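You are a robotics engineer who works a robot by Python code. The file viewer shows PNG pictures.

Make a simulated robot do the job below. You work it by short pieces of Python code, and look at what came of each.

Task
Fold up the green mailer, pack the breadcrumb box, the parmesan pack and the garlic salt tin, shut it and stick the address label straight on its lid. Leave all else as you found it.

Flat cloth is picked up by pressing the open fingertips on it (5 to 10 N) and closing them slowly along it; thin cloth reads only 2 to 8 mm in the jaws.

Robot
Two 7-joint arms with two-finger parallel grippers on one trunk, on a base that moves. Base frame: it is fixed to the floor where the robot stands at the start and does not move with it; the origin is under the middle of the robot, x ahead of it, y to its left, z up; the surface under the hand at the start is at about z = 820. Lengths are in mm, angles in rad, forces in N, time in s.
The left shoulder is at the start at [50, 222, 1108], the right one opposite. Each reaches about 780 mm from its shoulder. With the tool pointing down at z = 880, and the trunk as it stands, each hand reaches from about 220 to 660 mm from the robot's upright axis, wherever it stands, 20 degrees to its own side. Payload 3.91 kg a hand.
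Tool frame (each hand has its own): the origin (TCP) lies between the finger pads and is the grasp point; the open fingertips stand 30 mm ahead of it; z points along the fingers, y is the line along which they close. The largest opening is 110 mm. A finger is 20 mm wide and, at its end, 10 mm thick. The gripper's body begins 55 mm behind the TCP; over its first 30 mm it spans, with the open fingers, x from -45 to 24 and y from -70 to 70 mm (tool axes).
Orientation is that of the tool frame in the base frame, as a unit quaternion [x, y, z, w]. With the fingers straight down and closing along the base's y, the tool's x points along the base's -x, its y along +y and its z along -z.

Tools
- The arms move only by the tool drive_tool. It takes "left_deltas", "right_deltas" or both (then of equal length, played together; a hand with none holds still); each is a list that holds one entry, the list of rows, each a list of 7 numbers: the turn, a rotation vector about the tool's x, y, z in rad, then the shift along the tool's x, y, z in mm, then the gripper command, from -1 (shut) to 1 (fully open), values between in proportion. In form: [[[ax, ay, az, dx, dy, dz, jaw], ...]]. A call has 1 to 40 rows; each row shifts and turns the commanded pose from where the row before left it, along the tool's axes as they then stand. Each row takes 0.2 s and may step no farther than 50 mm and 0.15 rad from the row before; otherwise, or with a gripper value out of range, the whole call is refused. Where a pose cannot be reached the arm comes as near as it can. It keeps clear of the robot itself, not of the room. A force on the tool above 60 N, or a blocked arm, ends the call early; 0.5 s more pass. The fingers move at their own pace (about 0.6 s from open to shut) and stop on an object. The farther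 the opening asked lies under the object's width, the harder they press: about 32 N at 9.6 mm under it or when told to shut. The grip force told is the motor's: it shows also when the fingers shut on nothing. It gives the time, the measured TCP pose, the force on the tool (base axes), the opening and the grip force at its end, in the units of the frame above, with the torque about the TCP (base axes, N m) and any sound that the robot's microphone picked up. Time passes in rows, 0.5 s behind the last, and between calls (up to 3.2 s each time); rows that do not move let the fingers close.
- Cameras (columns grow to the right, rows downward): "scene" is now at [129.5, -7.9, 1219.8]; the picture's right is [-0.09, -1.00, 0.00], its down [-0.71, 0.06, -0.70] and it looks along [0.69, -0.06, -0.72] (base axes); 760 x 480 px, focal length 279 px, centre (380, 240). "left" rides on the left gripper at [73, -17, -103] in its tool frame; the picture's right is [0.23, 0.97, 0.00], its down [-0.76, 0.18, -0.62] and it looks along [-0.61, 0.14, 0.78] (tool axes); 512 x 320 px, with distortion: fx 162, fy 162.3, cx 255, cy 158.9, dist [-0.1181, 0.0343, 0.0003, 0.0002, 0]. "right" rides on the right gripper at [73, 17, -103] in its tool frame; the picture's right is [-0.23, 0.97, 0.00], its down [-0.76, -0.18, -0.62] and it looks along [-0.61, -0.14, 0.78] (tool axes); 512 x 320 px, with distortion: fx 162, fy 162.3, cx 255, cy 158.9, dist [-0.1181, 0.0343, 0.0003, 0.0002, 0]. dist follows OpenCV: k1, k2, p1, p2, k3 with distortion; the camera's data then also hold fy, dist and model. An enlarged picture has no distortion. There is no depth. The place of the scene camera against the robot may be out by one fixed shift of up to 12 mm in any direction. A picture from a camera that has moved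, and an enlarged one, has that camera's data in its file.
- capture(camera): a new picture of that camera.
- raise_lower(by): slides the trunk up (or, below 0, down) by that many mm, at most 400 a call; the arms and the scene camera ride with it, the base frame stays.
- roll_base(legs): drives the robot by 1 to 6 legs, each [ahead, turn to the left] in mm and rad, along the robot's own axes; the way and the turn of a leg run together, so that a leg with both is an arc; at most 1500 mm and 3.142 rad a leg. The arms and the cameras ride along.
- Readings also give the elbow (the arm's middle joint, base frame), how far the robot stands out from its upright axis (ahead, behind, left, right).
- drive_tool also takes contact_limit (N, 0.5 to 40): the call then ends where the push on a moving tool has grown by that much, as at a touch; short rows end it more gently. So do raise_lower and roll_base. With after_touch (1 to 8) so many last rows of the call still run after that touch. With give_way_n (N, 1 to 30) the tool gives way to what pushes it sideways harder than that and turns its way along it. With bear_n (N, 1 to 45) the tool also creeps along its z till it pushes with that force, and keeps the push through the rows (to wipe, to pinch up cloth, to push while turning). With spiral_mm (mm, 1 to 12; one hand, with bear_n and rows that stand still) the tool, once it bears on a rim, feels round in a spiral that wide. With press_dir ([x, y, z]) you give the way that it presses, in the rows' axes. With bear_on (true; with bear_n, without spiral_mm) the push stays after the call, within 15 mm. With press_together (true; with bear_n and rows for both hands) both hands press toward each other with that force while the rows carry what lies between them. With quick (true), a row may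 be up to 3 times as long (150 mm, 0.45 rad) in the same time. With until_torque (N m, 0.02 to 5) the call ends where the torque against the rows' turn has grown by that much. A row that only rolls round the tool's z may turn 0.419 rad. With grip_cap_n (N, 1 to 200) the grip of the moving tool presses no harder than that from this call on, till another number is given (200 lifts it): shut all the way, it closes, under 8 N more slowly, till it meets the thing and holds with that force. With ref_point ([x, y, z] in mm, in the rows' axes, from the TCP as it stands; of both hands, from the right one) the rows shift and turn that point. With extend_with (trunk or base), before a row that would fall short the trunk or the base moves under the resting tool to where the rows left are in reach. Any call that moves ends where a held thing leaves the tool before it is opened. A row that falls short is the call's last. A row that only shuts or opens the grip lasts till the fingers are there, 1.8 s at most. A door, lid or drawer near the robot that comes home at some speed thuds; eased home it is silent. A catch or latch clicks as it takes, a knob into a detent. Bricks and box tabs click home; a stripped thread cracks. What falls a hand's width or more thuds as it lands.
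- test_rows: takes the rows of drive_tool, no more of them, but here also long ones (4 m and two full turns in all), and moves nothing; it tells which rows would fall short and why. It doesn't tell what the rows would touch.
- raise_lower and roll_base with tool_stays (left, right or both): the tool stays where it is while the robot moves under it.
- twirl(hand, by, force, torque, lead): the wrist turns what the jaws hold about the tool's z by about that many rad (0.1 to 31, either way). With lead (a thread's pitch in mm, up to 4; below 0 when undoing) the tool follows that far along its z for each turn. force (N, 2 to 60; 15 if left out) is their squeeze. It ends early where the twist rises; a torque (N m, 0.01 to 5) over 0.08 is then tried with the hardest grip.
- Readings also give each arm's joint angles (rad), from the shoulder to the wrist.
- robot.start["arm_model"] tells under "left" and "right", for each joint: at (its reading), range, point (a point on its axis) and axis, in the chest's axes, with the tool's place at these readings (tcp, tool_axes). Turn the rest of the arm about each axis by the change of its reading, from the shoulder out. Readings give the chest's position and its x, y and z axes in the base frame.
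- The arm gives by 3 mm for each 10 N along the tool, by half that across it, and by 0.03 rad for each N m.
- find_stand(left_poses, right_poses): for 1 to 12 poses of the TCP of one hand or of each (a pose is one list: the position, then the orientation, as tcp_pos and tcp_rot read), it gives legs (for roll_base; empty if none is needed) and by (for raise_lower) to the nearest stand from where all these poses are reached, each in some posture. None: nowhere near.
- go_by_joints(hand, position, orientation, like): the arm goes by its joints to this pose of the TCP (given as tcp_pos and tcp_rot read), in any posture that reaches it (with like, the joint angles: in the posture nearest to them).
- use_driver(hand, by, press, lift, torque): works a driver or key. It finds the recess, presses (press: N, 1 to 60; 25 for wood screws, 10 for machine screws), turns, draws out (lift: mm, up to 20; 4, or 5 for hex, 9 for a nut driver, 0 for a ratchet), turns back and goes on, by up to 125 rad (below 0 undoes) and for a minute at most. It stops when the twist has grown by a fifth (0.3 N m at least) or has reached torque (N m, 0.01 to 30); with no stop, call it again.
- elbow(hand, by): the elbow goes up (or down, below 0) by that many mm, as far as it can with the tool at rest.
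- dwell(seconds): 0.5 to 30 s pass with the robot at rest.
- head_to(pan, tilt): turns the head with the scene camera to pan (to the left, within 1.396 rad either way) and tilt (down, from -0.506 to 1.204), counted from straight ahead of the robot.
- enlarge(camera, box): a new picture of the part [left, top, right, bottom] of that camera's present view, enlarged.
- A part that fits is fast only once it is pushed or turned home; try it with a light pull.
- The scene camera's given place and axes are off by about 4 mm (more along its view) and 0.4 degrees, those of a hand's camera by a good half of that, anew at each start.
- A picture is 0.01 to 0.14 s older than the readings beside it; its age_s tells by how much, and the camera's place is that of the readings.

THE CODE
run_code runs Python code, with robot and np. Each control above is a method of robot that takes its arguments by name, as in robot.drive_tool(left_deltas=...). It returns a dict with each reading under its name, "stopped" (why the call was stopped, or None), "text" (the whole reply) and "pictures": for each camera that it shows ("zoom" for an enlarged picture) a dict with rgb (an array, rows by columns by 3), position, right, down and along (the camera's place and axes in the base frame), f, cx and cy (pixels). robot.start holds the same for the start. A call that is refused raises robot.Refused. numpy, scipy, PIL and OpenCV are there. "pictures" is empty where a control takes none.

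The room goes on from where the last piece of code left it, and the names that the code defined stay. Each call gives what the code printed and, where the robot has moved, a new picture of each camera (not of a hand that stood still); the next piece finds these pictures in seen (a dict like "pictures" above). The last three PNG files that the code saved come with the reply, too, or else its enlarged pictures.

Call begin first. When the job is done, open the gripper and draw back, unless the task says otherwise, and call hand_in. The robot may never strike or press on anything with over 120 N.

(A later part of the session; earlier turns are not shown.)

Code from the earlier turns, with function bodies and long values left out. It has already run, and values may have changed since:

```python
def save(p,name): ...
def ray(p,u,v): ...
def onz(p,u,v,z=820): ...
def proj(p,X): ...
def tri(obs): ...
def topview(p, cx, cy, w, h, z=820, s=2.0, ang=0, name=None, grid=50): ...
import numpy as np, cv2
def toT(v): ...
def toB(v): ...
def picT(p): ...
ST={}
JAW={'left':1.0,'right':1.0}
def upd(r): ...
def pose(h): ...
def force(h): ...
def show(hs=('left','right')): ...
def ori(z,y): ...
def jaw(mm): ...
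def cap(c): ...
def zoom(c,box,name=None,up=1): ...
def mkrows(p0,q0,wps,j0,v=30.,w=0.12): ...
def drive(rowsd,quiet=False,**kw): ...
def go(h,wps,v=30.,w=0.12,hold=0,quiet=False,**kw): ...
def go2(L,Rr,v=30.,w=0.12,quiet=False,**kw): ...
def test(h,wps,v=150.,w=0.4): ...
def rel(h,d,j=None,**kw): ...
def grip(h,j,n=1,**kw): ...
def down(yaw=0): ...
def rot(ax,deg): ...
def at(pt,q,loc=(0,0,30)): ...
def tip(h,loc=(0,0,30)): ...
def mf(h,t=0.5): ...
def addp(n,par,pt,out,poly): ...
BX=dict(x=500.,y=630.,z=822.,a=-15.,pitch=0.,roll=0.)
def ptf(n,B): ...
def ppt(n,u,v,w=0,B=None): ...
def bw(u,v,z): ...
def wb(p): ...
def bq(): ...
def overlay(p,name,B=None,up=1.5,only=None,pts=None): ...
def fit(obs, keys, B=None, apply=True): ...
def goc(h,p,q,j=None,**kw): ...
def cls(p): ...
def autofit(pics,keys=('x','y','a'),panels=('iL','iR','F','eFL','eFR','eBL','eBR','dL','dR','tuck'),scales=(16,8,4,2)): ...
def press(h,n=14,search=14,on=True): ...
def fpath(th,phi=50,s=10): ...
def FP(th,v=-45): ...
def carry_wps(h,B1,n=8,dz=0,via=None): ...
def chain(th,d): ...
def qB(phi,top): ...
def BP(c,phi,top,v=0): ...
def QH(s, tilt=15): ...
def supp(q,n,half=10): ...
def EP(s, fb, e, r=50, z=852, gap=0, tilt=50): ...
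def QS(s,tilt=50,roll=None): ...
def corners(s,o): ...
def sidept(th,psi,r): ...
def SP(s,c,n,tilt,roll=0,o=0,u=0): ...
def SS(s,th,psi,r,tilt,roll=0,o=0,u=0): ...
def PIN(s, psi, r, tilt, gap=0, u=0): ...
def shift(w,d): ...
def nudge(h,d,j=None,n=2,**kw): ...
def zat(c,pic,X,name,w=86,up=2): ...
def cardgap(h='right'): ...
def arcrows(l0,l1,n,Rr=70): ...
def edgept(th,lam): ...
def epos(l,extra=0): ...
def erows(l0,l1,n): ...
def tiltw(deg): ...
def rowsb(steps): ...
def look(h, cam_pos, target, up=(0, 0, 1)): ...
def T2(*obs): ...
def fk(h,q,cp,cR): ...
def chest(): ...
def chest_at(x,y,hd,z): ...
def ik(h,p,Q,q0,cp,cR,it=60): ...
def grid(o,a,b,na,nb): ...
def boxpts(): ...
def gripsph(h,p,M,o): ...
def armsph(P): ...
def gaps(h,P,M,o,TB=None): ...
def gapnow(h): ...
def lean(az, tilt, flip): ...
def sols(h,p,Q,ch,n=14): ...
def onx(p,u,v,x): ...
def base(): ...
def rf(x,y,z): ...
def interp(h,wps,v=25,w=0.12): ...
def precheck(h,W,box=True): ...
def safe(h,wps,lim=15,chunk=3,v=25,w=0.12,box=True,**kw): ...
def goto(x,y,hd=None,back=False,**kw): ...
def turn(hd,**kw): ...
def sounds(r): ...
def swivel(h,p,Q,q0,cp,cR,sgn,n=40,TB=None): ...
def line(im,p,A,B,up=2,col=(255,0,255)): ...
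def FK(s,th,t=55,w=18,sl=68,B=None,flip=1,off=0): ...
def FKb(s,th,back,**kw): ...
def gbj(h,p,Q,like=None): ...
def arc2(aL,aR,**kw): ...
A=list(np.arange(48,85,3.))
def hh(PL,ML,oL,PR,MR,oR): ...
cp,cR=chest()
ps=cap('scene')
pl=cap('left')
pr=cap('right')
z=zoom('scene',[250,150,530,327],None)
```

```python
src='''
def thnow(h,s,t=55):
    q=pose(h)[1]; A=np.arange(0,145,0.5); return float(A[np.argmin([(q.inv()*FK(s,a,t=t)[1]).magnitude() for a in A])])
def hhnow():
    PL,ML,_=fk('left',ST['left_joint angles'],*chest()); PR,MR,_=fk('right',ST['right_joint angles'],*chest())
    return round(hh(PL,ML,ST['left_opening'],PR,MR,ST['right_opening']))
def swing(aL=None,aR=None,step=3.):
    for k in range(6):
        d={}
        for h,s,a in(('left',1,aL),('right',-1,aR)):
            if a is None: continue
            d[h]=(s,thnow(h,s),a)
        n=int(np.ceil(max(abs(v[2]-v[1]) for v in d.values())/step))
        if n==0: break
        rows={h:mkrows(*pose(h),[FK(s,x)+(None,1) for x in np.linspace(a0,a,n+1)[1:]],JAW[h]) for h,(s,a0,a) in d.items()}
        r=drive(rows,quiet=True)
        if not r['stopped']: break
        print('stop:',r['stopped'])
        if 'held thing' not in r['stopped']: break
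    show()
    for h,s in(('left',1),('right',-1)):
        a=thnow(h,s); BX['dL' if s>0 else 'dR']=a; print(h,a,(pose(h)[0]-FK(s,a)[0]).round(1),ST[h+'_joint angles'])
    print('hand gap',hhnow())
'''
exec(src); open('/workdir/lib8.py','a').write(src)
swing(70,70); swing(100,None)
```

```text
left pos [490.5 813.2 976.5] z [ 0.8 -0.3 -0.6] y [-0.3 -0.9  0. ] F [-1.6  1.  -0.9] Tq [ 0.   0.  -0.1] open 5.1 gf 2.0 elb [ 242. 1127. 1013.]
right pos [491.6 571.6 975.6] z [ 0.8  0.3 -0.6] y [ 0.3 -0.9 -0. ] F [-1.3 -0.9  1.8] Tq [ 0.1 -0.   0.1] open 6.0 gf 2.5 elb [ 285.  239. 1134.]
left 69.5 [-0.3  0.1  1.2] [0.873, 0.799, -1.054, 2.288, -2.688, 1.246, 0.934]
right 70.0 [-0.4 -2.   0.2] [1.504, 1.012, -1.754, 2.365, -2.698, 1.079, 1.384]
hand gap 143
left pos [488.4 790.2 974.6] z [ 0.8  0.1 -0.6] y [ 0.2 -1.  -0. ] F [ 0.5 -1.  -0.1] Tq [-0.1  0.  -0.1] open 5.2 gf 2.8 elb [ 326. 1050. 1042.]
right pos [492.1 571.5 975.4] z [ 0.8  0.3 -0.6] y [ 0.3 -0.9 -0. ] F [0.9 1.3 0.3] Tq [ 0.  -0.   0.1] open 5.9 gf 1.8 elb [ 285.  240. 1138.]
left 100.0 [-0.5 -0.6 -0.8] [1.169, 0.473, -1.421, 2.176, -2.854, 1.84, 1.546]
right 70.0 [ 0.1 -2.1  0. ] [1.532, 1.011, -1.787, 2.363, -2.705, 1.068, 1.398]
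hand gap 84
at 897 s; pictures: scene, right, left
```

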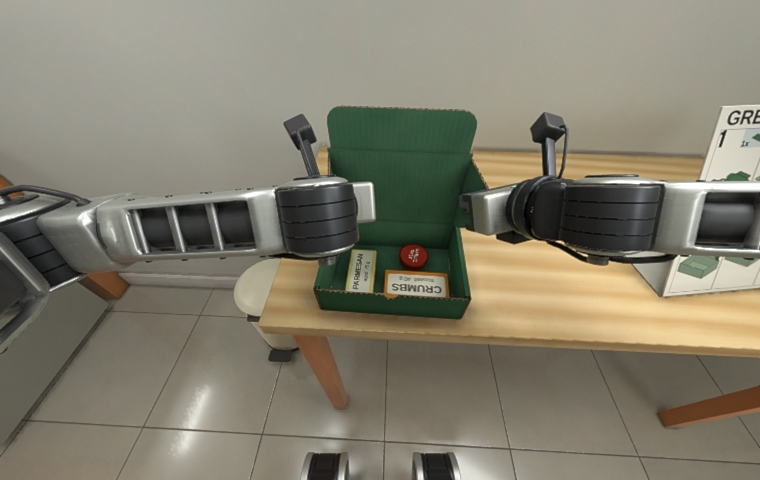

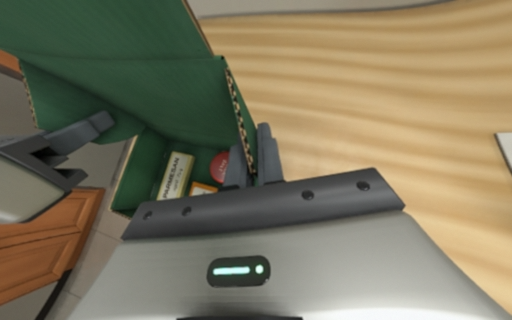

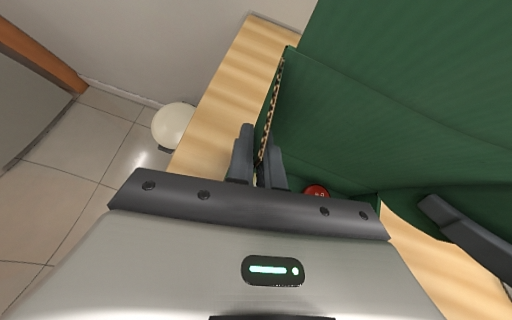

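```python
t=test('left',[FK(1,a) for a in range(103,131,3)],v=40,w=0.15)
swing(128,None)
pr=cap('right'); overlay(pr,'r.png',up=2.5)
swing(90,None)
grip('left',jaw(24),n=3)
pl=cap('left'); overlay(pl,'l.png',up=2.5)
```

```text
left 10 rows: every row is in reach
left pos [498.  772.2 974.4] z [ 0.6  0.5 -0.6] y [ 0.6 -0.8 -0. ] F [ 0.4 -3.4  0.5] Tq [-0.1 -0.  -0.2] open 5.6 gf 4.4 elb [ 373.  959. 1143.]
right pos [492.  572.  974.9] z [ 0.8  0.3 -0.6] y [ 0.3 -0.9 -0. ] F [0.2 2.4 0.3] Tq [0.1 0.  0.2] open 6.1 gf 3.4 elb [ 287.  240. 1136.]
left 128.0 [ 0.6  0.2 -0.8] [1.581, 0.159, -1.763, 1.833, -2.334, 2.005, 2.196]
right 69.5 [-0.2 -1.3 -0.4] [1.55, 1.011, -1.785, 2.368, -2.681, 1.07, 1.391]
hand gap 31
stop: stopped in row 11 (left hand): the held thing left the tool; the commanded pose is now the measured one
left pos [488.6 798.3 977.4] z [ 0.8  0.  -0.6] y [ 0. -1. -0.] F [ 1.2 -0.1 -0.8] Tq [0. 0. 0.] open 4.1 gf 0.1 elb [ 331. 1063. 1205.]
right pos [491.7 572.1 974. ] z [ 0.8  0.3 -0.6] y [ 0.3 -0.9 -0. ] F [ 0.1  0.7 -0.4] Tq [-0.   0.1  0.1] open 5.5 gf 1.2 elb [ 287.  241. 1136.]
left 90.0 [0.4 0.1 2. ] [1.845, 0.518, -2.049, 2.253, -2.56, 1.384, 1.943]
right 69.5 [-0.4 -1.2 -1.3] [1.562, 1.011, -1.798, 2.368, -2.683, 1.065, 1.396]
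hand gap 104
left pos [488.7 798.1 977.3] z [ 0.8  0.  -0.6] y [ 0. -1. -0.] F [-0.  -0.7  0.7] Tq [ 0. -0.  0.] open 24.6 gf 0.0 elb [ 329. 1060. 1206.]
at 904 s; pictures: scene, left, r.png, l.png
```

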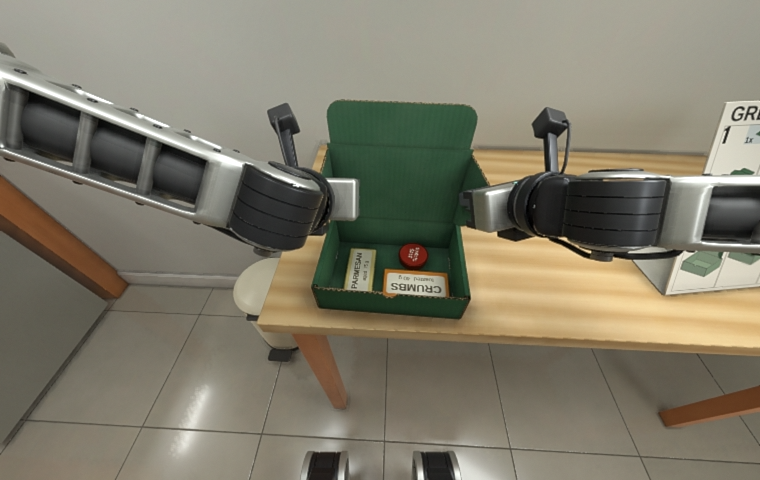

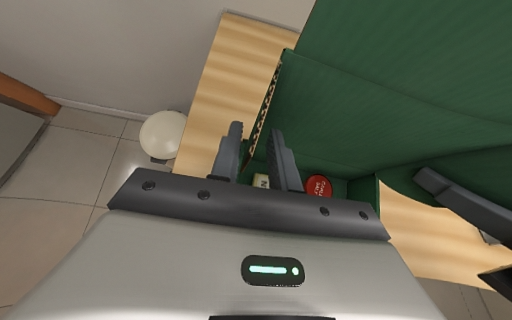

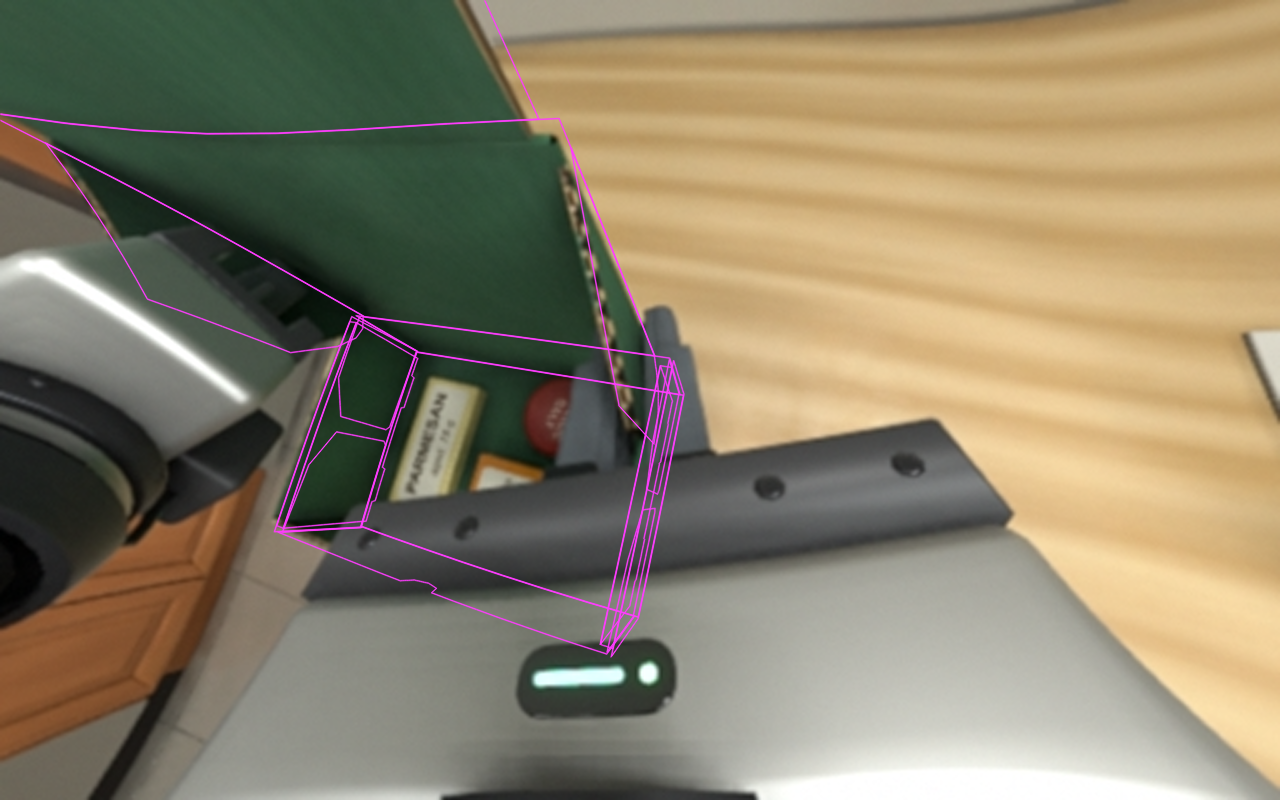

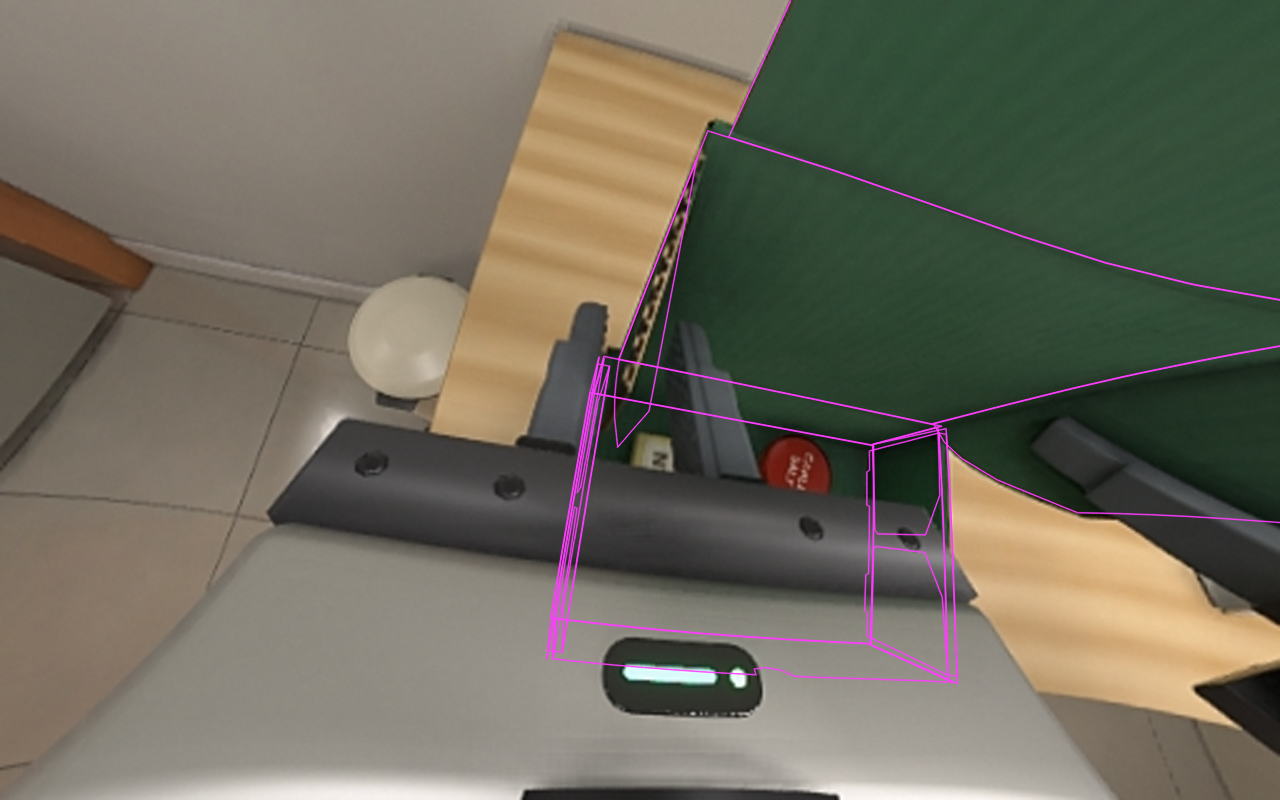

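```python
zs=zoom('scene',[290,200,490,326],None); overlay(zs,'s.png',up=1.5)
zl=zoom('left',[200,30,400,155],None); overlay(zl,'l.png',up=2.5)
zr=zoom('right',[60,40,300,230],None); overlay(zr,'r.png',up=2.5)
```

```text
at 904 s; pictures: s.png, l.png, r.png
```

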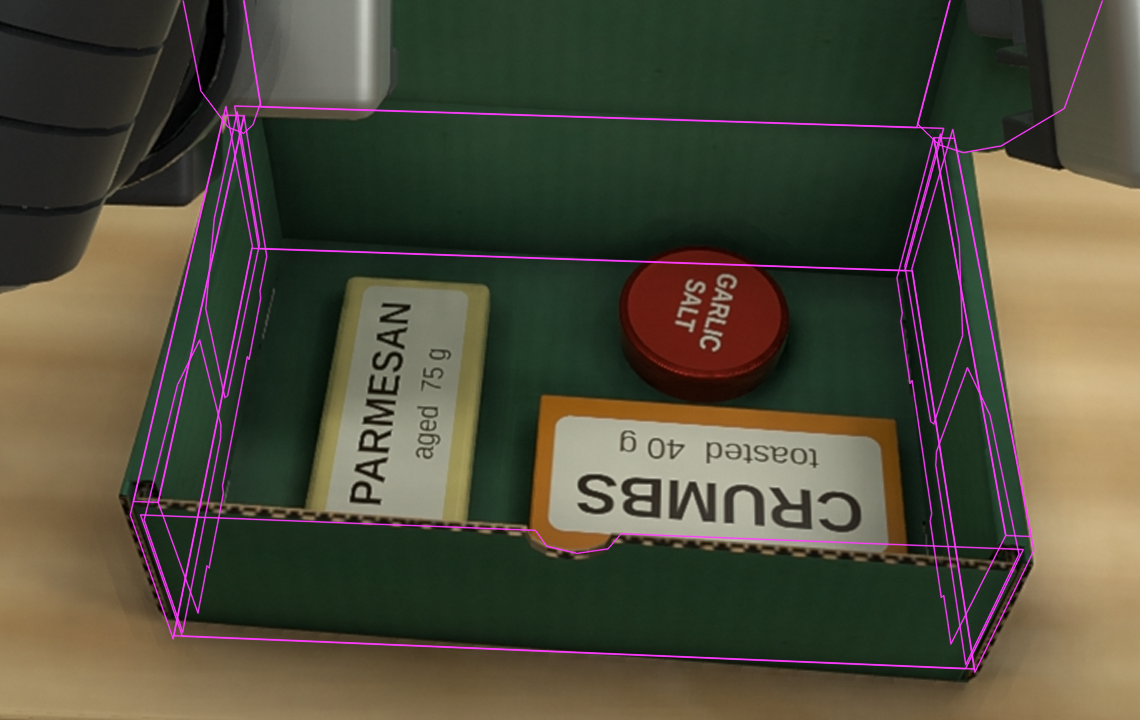

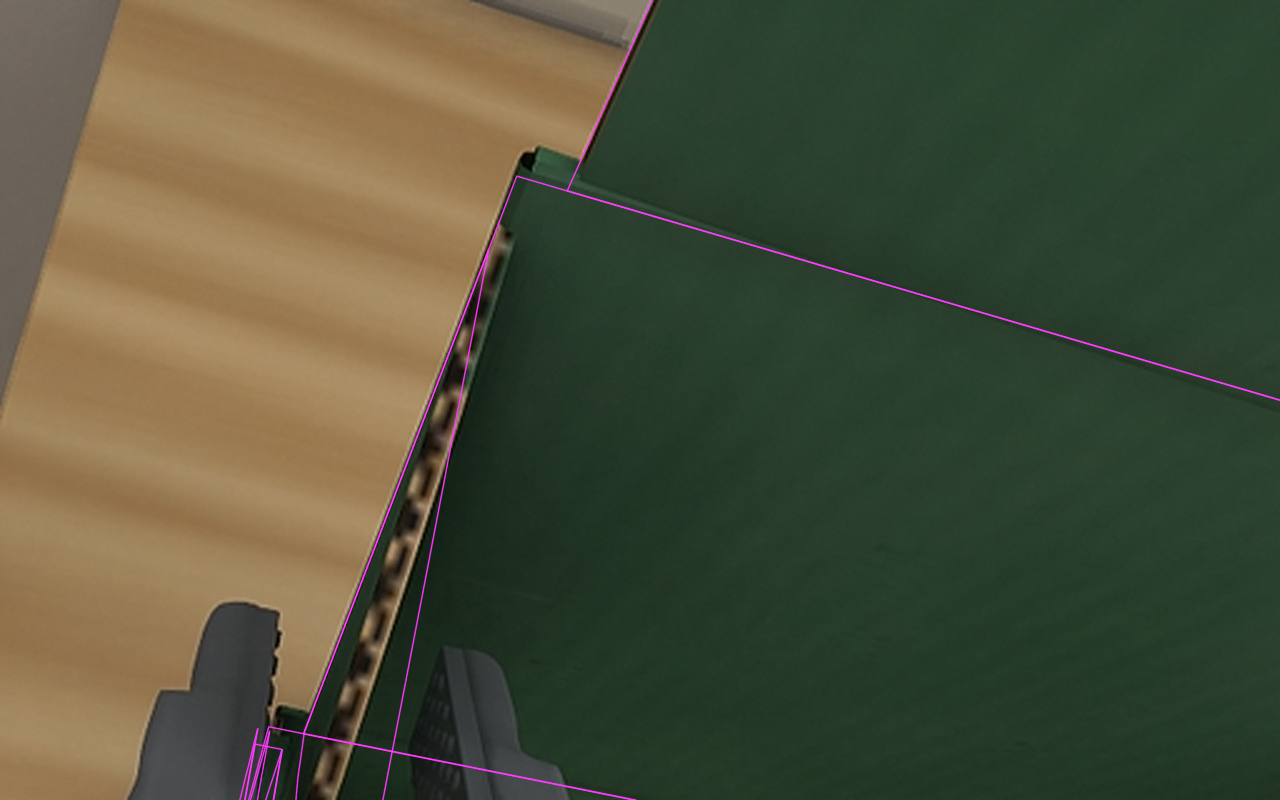

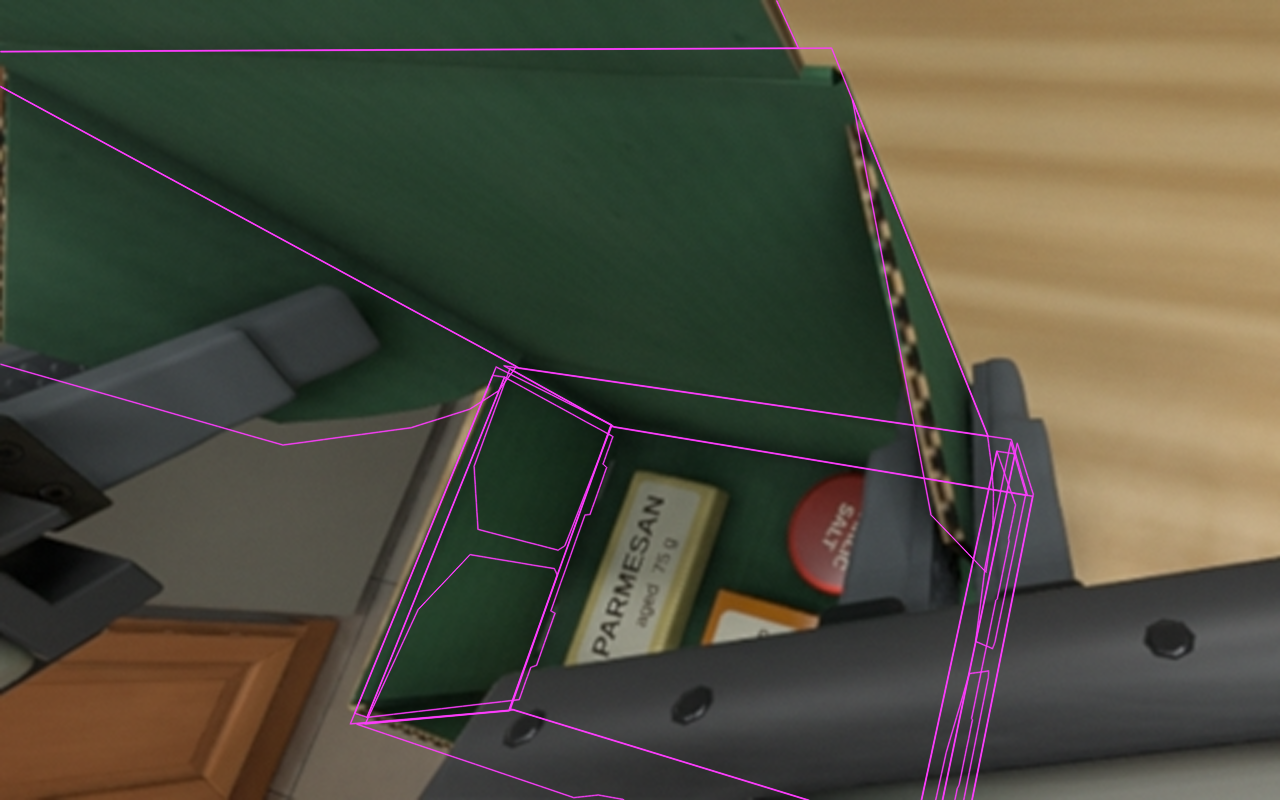

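```python
B0=dict(BX)
obs=[(zs,(131/1.5,501/1.5),'F',-143,113.5),(zs,(1024/1.5,566/1.5),'F',-143,-113.5),(zs,(573/1.5,556/1.5),'F',-132,0),(zs,(281/1.5,238/1.5),'base',73,108,1.5)]
B1=fit(obs,['x','y','a'],apply=False)
BX['a']=B1['a']; BX['x']=B1['x']-1; BX['y']=B1['y']+2
for d in(80,85):
    BX['dL']=d
overlay(zl,'l.png',up=2.5); overlay(zr,'r.png',up=2.5); print(BX)
```

```text
{'x': np.float64(452.4), 'y': np.float64(692.1), 'a': np.float64(-1.7)} res mm [1.4 1.6 1.  1.9]
{'x': np.float64(451.41106962436993), 'y': np.float64(694.0719471808198), 'z': 821.5, 'a': np.float64(-1.7338740118394944), 'pitch': 0.0, 'roll': 0.0, 'base': 0.0, 'F': 89.5, 'B': 88, 'lid': 1, 'tuck': 0.0, 'eFL': 90, 'eBL': 90, 'oL': 90, 'sL': 90, 'iL': 90, 'dL': 85, 'eFR': 90, 'eBR': 90, 'oR': 90, 'sR': 90, 'iR': 90, 'dR': 69.5}
at 904 s; pictures: l.png, r.png
```

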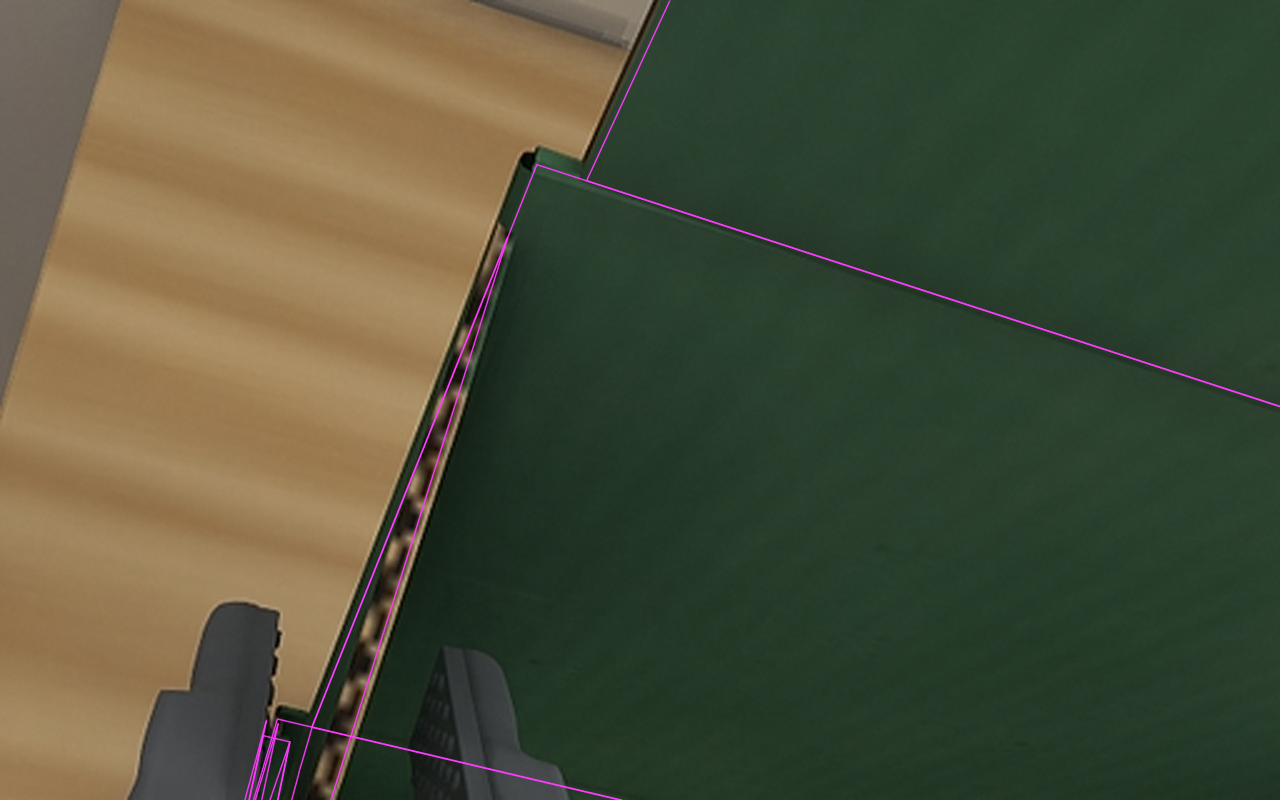

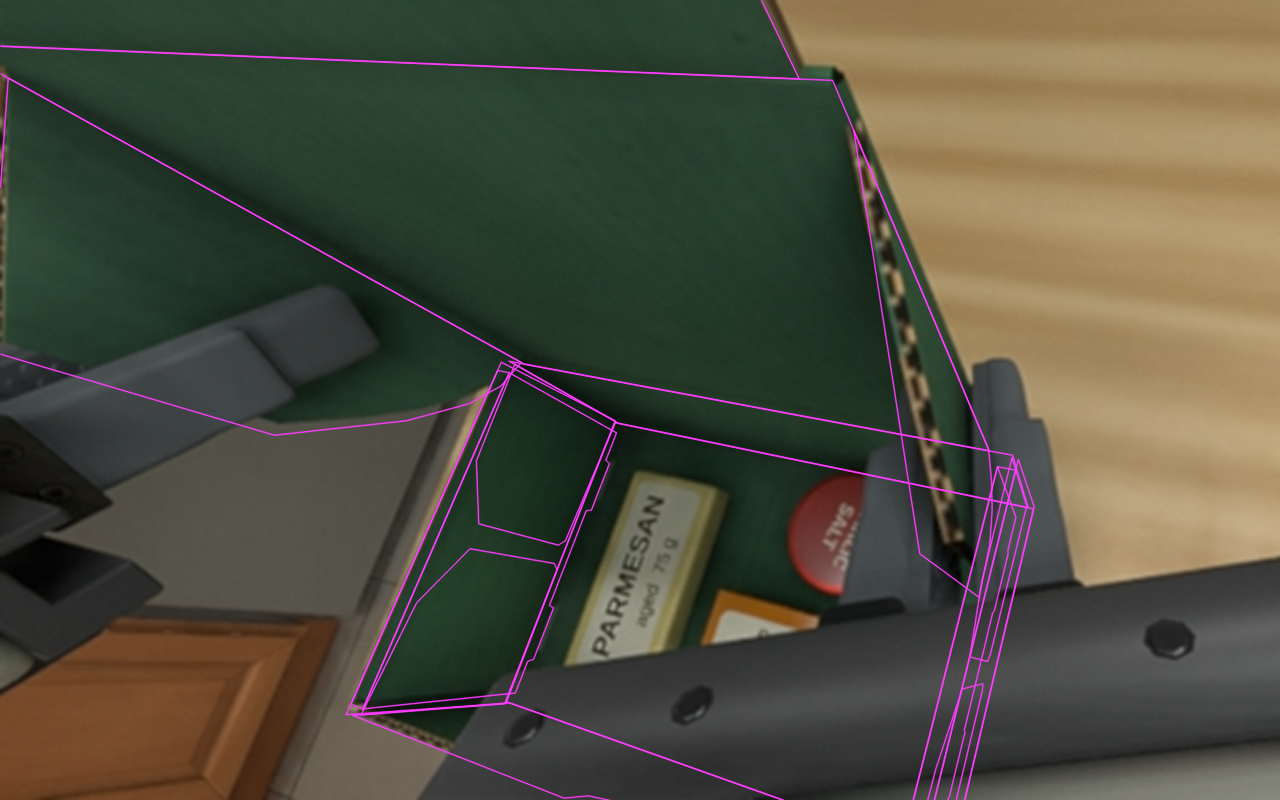

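```python
FK.__defaults__=(60,22,68,None,1,0); thnow.__defaults__=(60,)
go2([FK(1,86)+(jaw(24),2)],[FK(-1,68)+(None,2)],quiet=True)
grip('left',jaw(4.5),n=6,quiet=True)
t=test('left',[FK(1,a) for a in range(89,138,3)],v=40,w=0.15)
if 'every row' in t['text']:
    swing(124,None); swing(136,None,step=2)
    pr=cap('right'); overlay(pr,'r.png',up=2.5)
```

```text
left 17 rows: every row is in reach
left pos [491.3 769.2 970.5] z [ 0.7  0.5 -0.5] y [ 0.5 -0.8 -0. ] F [1.4 1.  0.3] Tq [-0.  -0.  -0.1] open 5.3 gf 1.3 elb [ 366.  937. 1207.]
right pos [481.4 569.6 974.7] z [ 0.8  0.3 -0.5] y [ 0.3 -0.9 -0. ] F [ 0.3 -0.4  0.2] Tq [ 0.1 -0.   0.1] open 5.3 gf 0.8 elb [ 272.  234. 1101.]
left 124.0 [-1.  -1.8 -2.6] [1.813, 0.077, -2.044, 1.918, -2.218, 1.81, 2.375]
right 68.0 [-0.1 -0.6  1.5] [1.326, 1.052, -1.634, 2.426, -2.873, 1.112, 1.396]
hand gap 37
left pos [499.2 763.2 973.4] z [ 0.6  0.6 -0.5] y [ 0.7 -0.7 -0. ] F [-0.2 -1.4 -2. ] Tq [-0.1 -0.  -0.1] open 5.7 gf 4.0 elb [ 365.  894. 1219.]
right pos [481.4 570.  974.7] z [ 0.8  0.3 -0.5] y [ 0.3 -0.9 -0. ] F [-0.9  2.3  0.1] Tq [0.  0.  0.1] open 5.6 gf 2.3 elb [ 273.  235. 1103.]
left 135.5 [ 1.  -0.3  0.4] [1.868, -0.058, -2.091, 1.723, -1.991, 1.82, 2.454]
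right 68.0 [-0.1 -0.1  1.5] [1.332, 1.054, -1.632, 2.428, -2.862, 1.11, 1.393]
hand gap 3
at 911 s; pictures: scene, right, left, r.png
```

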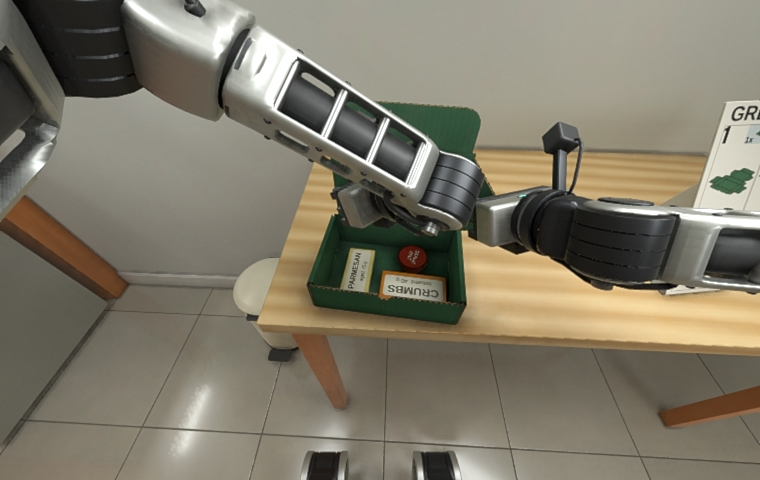

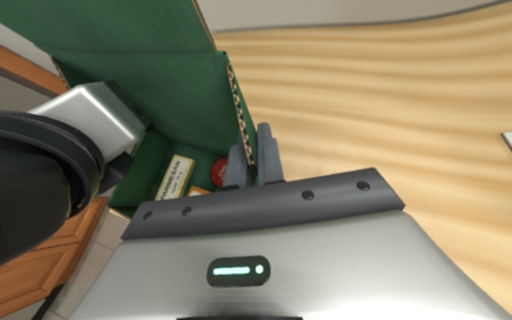

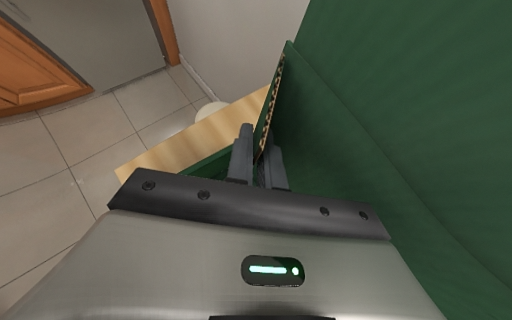

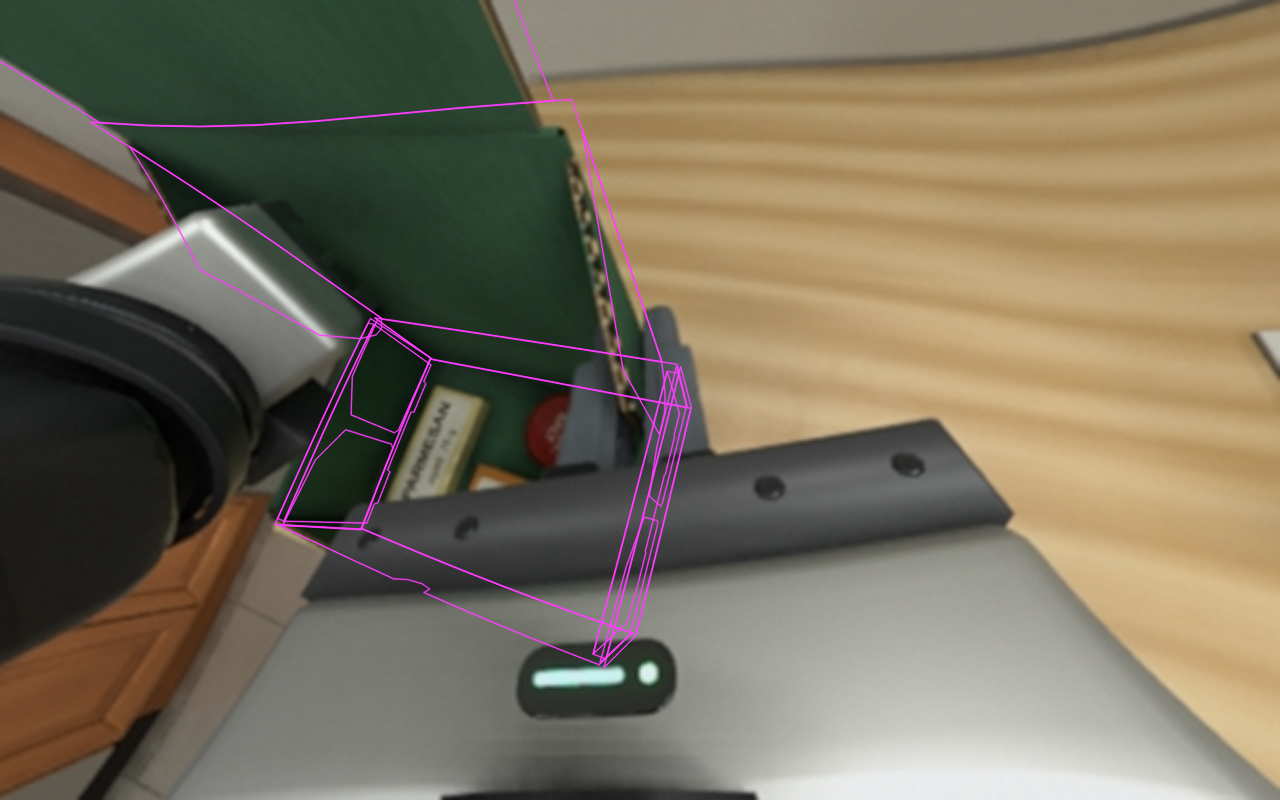

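```python
swing(91,None)
grip('left',jaw(24),n=3)
zs=zoom('scene',[290,200,490,326+0],None); overlay(zs,'s.png',up=1.5)
zl=zoom('left',[200,30,400,190],None); overlay(zl,'l.png',up=2.5)
zr=zoom('right',[60,40,300,230],None); overlay(zr,'r.png',up=2.5)
```

```text
left pos [485.2 799.3 973.6] z [ 0.9 -0.  -0.5] y [-0. -1. -0.] F [-0.2 -2.1 -0.5] Tq [-0.1  0.  -0.1] open 5.4 gf 2.0 elb [ 330. 1012. 1264.]
right pos [481.1 571.5 975.2] z [ 0.8  0.3 -0.5] y [ 0.3 -0.9 -0. ] F [ 0.1  4.  -0.3] Tq [ 0.  -0.1  0.2] open 5.7 gf 3.3 elb [ 273.  234. 1100.]
left 91.0 [0.3 2.  0.3] [2.065, 0.333, -2.34, 2.286, -2.634, 1.309, 2.276]
right 68.0 [-0.4  1.3  2. ] [1.332, 1.054, -1.63, 2.429, -2.862, 1.108, 1.393]
hand gap 107
left pos [484.4 798.6 972.8] z [ 0.9 -0.  -0.5] y [-0. -1. -0.] F [ 0.3  1.  -0.1] Tq [-0.  0.  0.] open 24.3 gf 0.0 elb [ 332. 1015. 1264.]
at 915 s; pictures: scene, left, s.png, l.png, r.png
```

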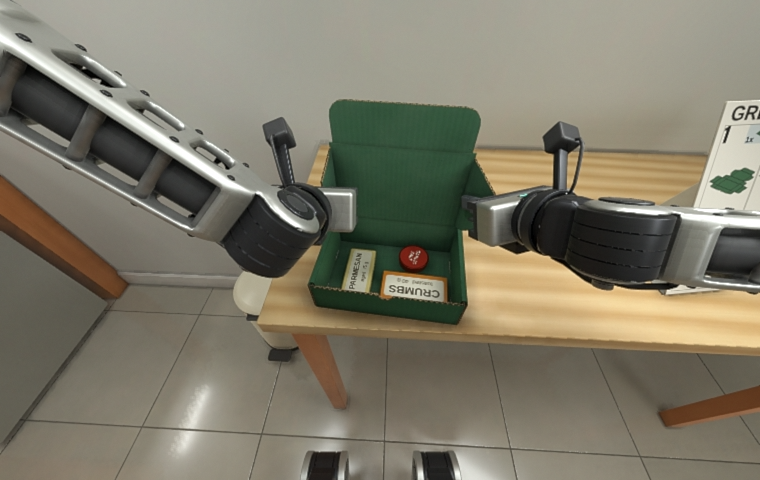

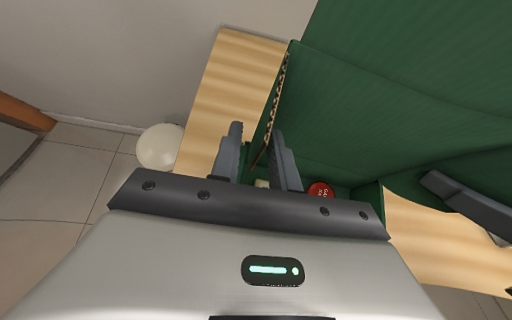

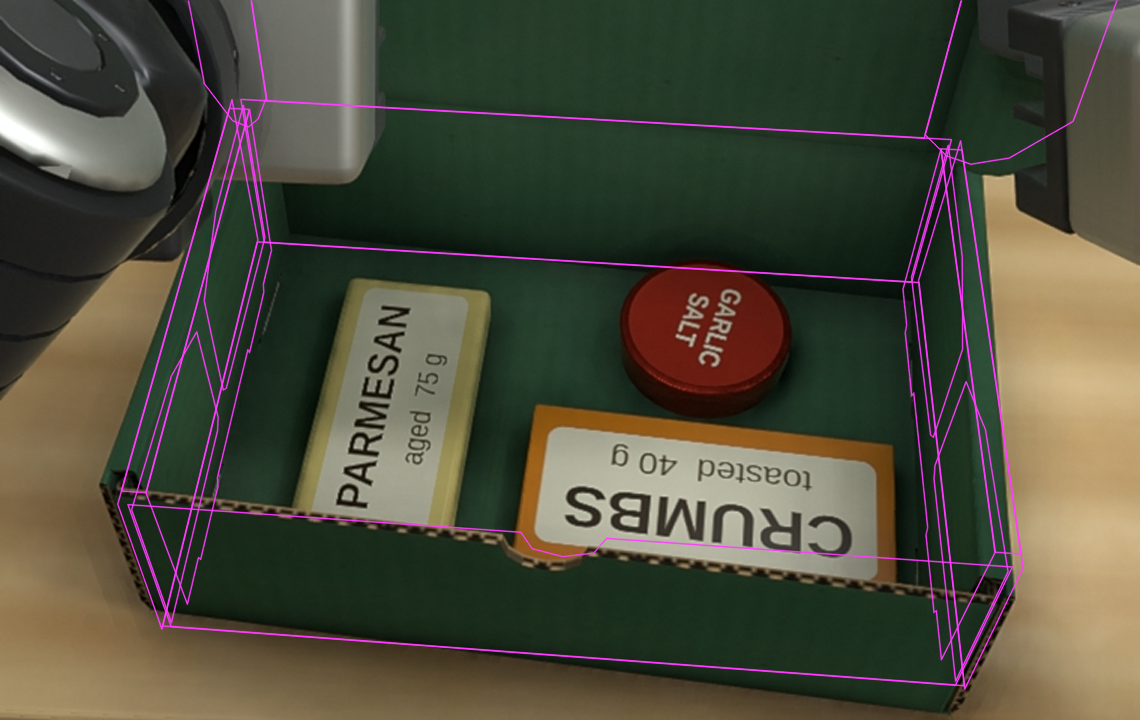

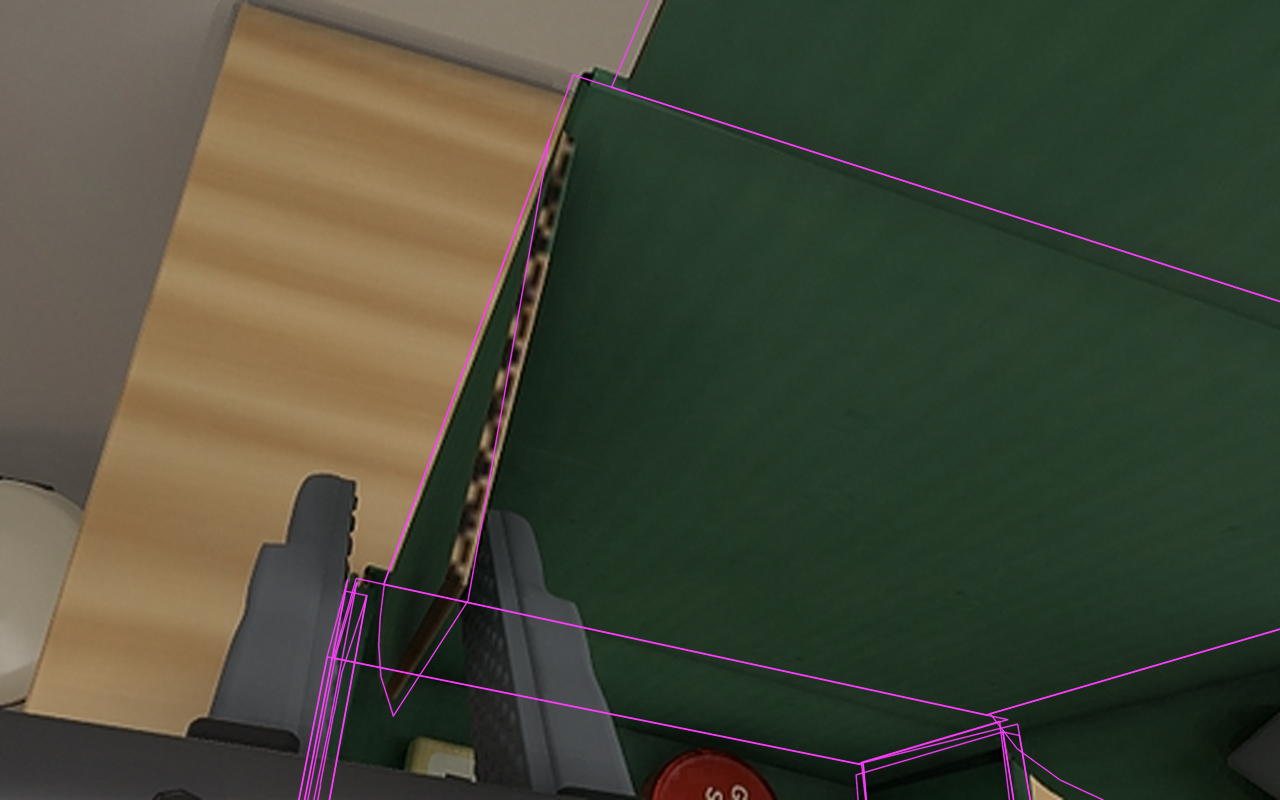

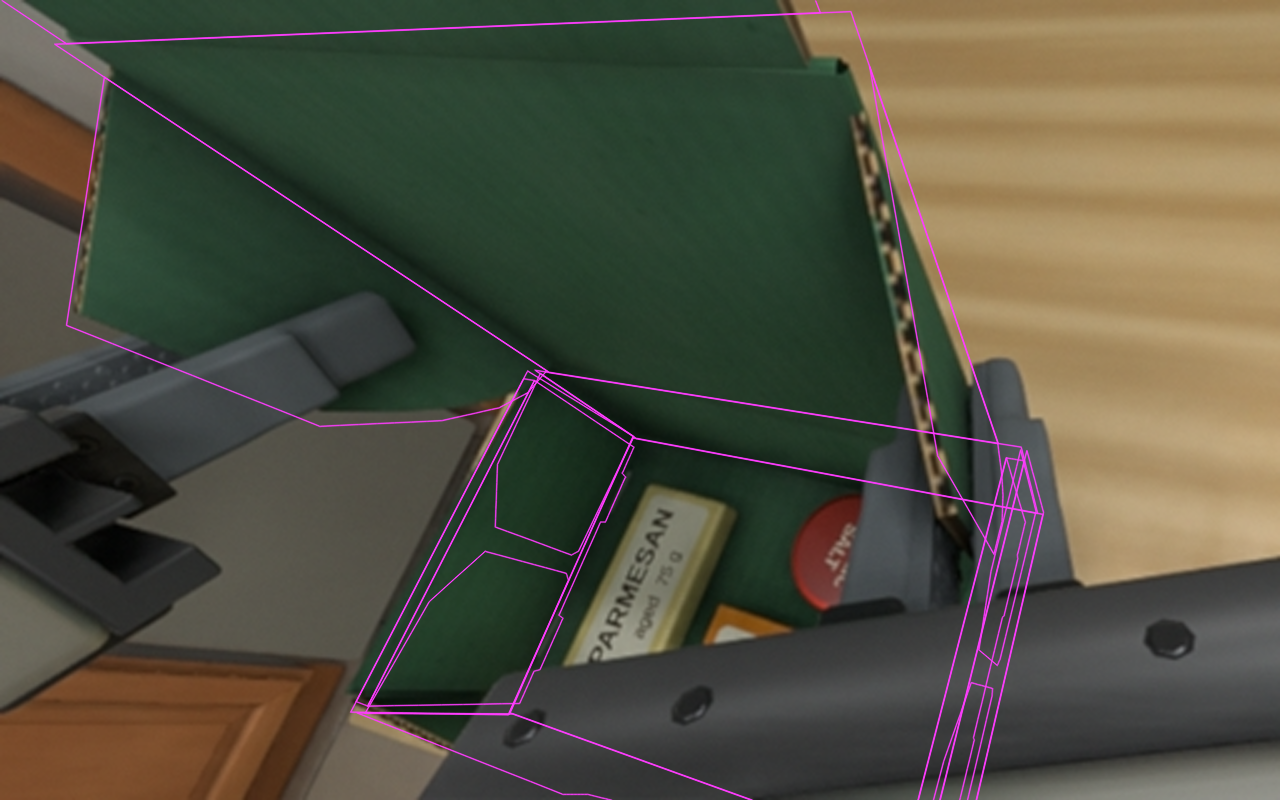

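```python
obs=[(zs,(112/1.5,488/1.5),'F',-143,113.5),(zs,(1004/1.5,598/1.5),'F',-143,-113.5),(zs,(551/1.5,567/1.5),'F',-132,0),(zs,(289/1.5,235/1.5),'base',73,108,1.5)]
B1=fit(obs,['x','y','a'],apply=False)
BX['a']=B1['a']; BX['x']=B1['x']-1; BX['y']=B1['y']+2; BX['dL']=91
print(thnow('right',-1))
p,q=pose('left')
go('left',[(p-q.apply([0,0,75]),q)],v=15,quiet=True)
QHL=lean(90+BX['a'],42,1)
hp=lambda dz: at(bw(-28,113,892+dz),QHL,(-10,0,30))
wps=[(at(bw(-50,150,1010),lean(135,50,1)),lean(135,50,1)),(hp(50),QHL,jaw(56))]
print(precheck('left',interp('left',wps)))
test('left',wps+[(hp(0),QHL)],v=30,w=0.12)
```

```text
{'x': np.float64(448.6), 'y': np.float64(693.9), 'a': np.float64(-4.8)} res mm [1.6 1.1 1.3 1.3]
65.0
  >> left hand out of reach, approached as far as the arm can: row 5 (row 5: joint 4 at its end (1 is at the shoulder); short by 4.0 mm and 0.0 rad)
{'card': 537, 'wall': 399, 'box': 2, 'table': 160}
left 17 rows: left hand would fall short: row 1, 2, 3, 4, 5, 6, 7 (row 1: joint 4 at its end (1 is at the shoulder); short by 11.0 mm and 0.105 rad; another posture of the arm reaches the last pose; with extend_with the robot looks for a place from which the rows are in reach)
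at 917 s; pictures: scene, left
```

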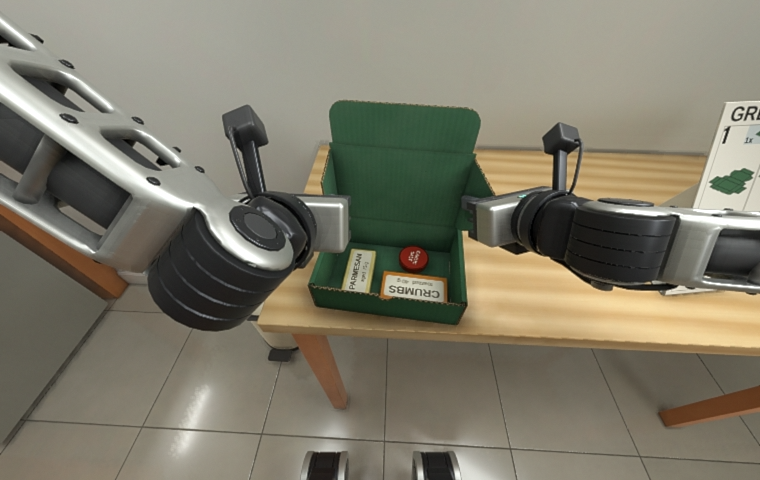

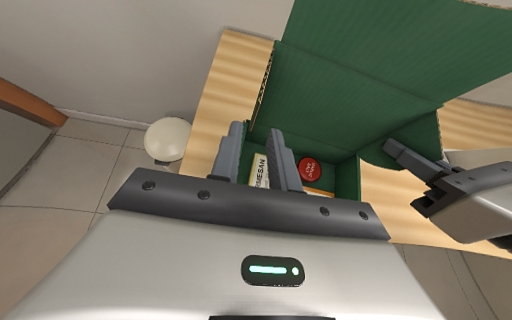

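```python
print(wb(tip('left')).round(),ST['left_joint angles'])
w1=(at(bw(-20,150,1005),lean(175,40,1)),lean(175,40,1))
w2=(at(bw(-15,195,990),lean(135,30,1)),lean(135,30,1))
w3=(at(bw(-28,175,960),QHL),QHL,jaw(56))
wps=[w1,w2,w3,(hp(15),QHL)]
print(precheck('left',interp('left',wps)))
test('left',wps+[(hp(0),QHL)],v=30,w=0.12)
```

```text
[ -7. 103. 998.] [2.166, 0.351, -2.227, 2.512, -2.491, 1.463, 2.313]
{'card': 536, 'wall': 393, 'box': 15, 'table': 125}
left 21 rows: every row is in reach
at 917 s; pictures: scene
```

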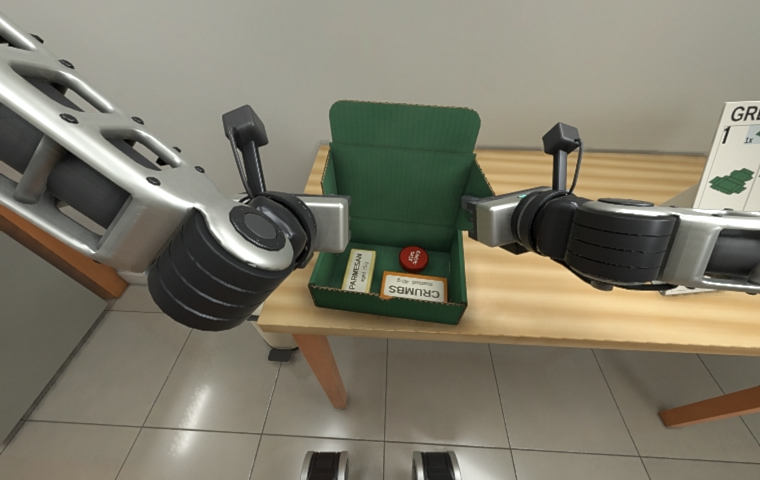

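```python
ok=safe('left',wps,lim=5,chunk=5)
goc('left',hp(12),QHL); print(ST['left_joint angles'])
pl=cap('left'); overlay(pl,'l.png',up=2.5)
```

```text
left ok; least gap 13 now {'card': 562, 'wall': 398, 'table': 121, 'box': 13} tip [429.7 803.2 910.9] elb [ 259.3 1153.9 1165.8]
left pos [430.7 824.1 932.8] z [-0.1 -0.7 -0.7] y [-1.   0.1 -0. ] F [-0.5 -0.4  0.1] Tq [-0.  0.  0.] open 56.7 gf 0.1 elb [ 259. 1155. 1165.]
[1.735, 0.93, -2.014, 1.909, -0.887, 0.789, -1.133]
at 924 s; pictures: scene, left, l.png
```

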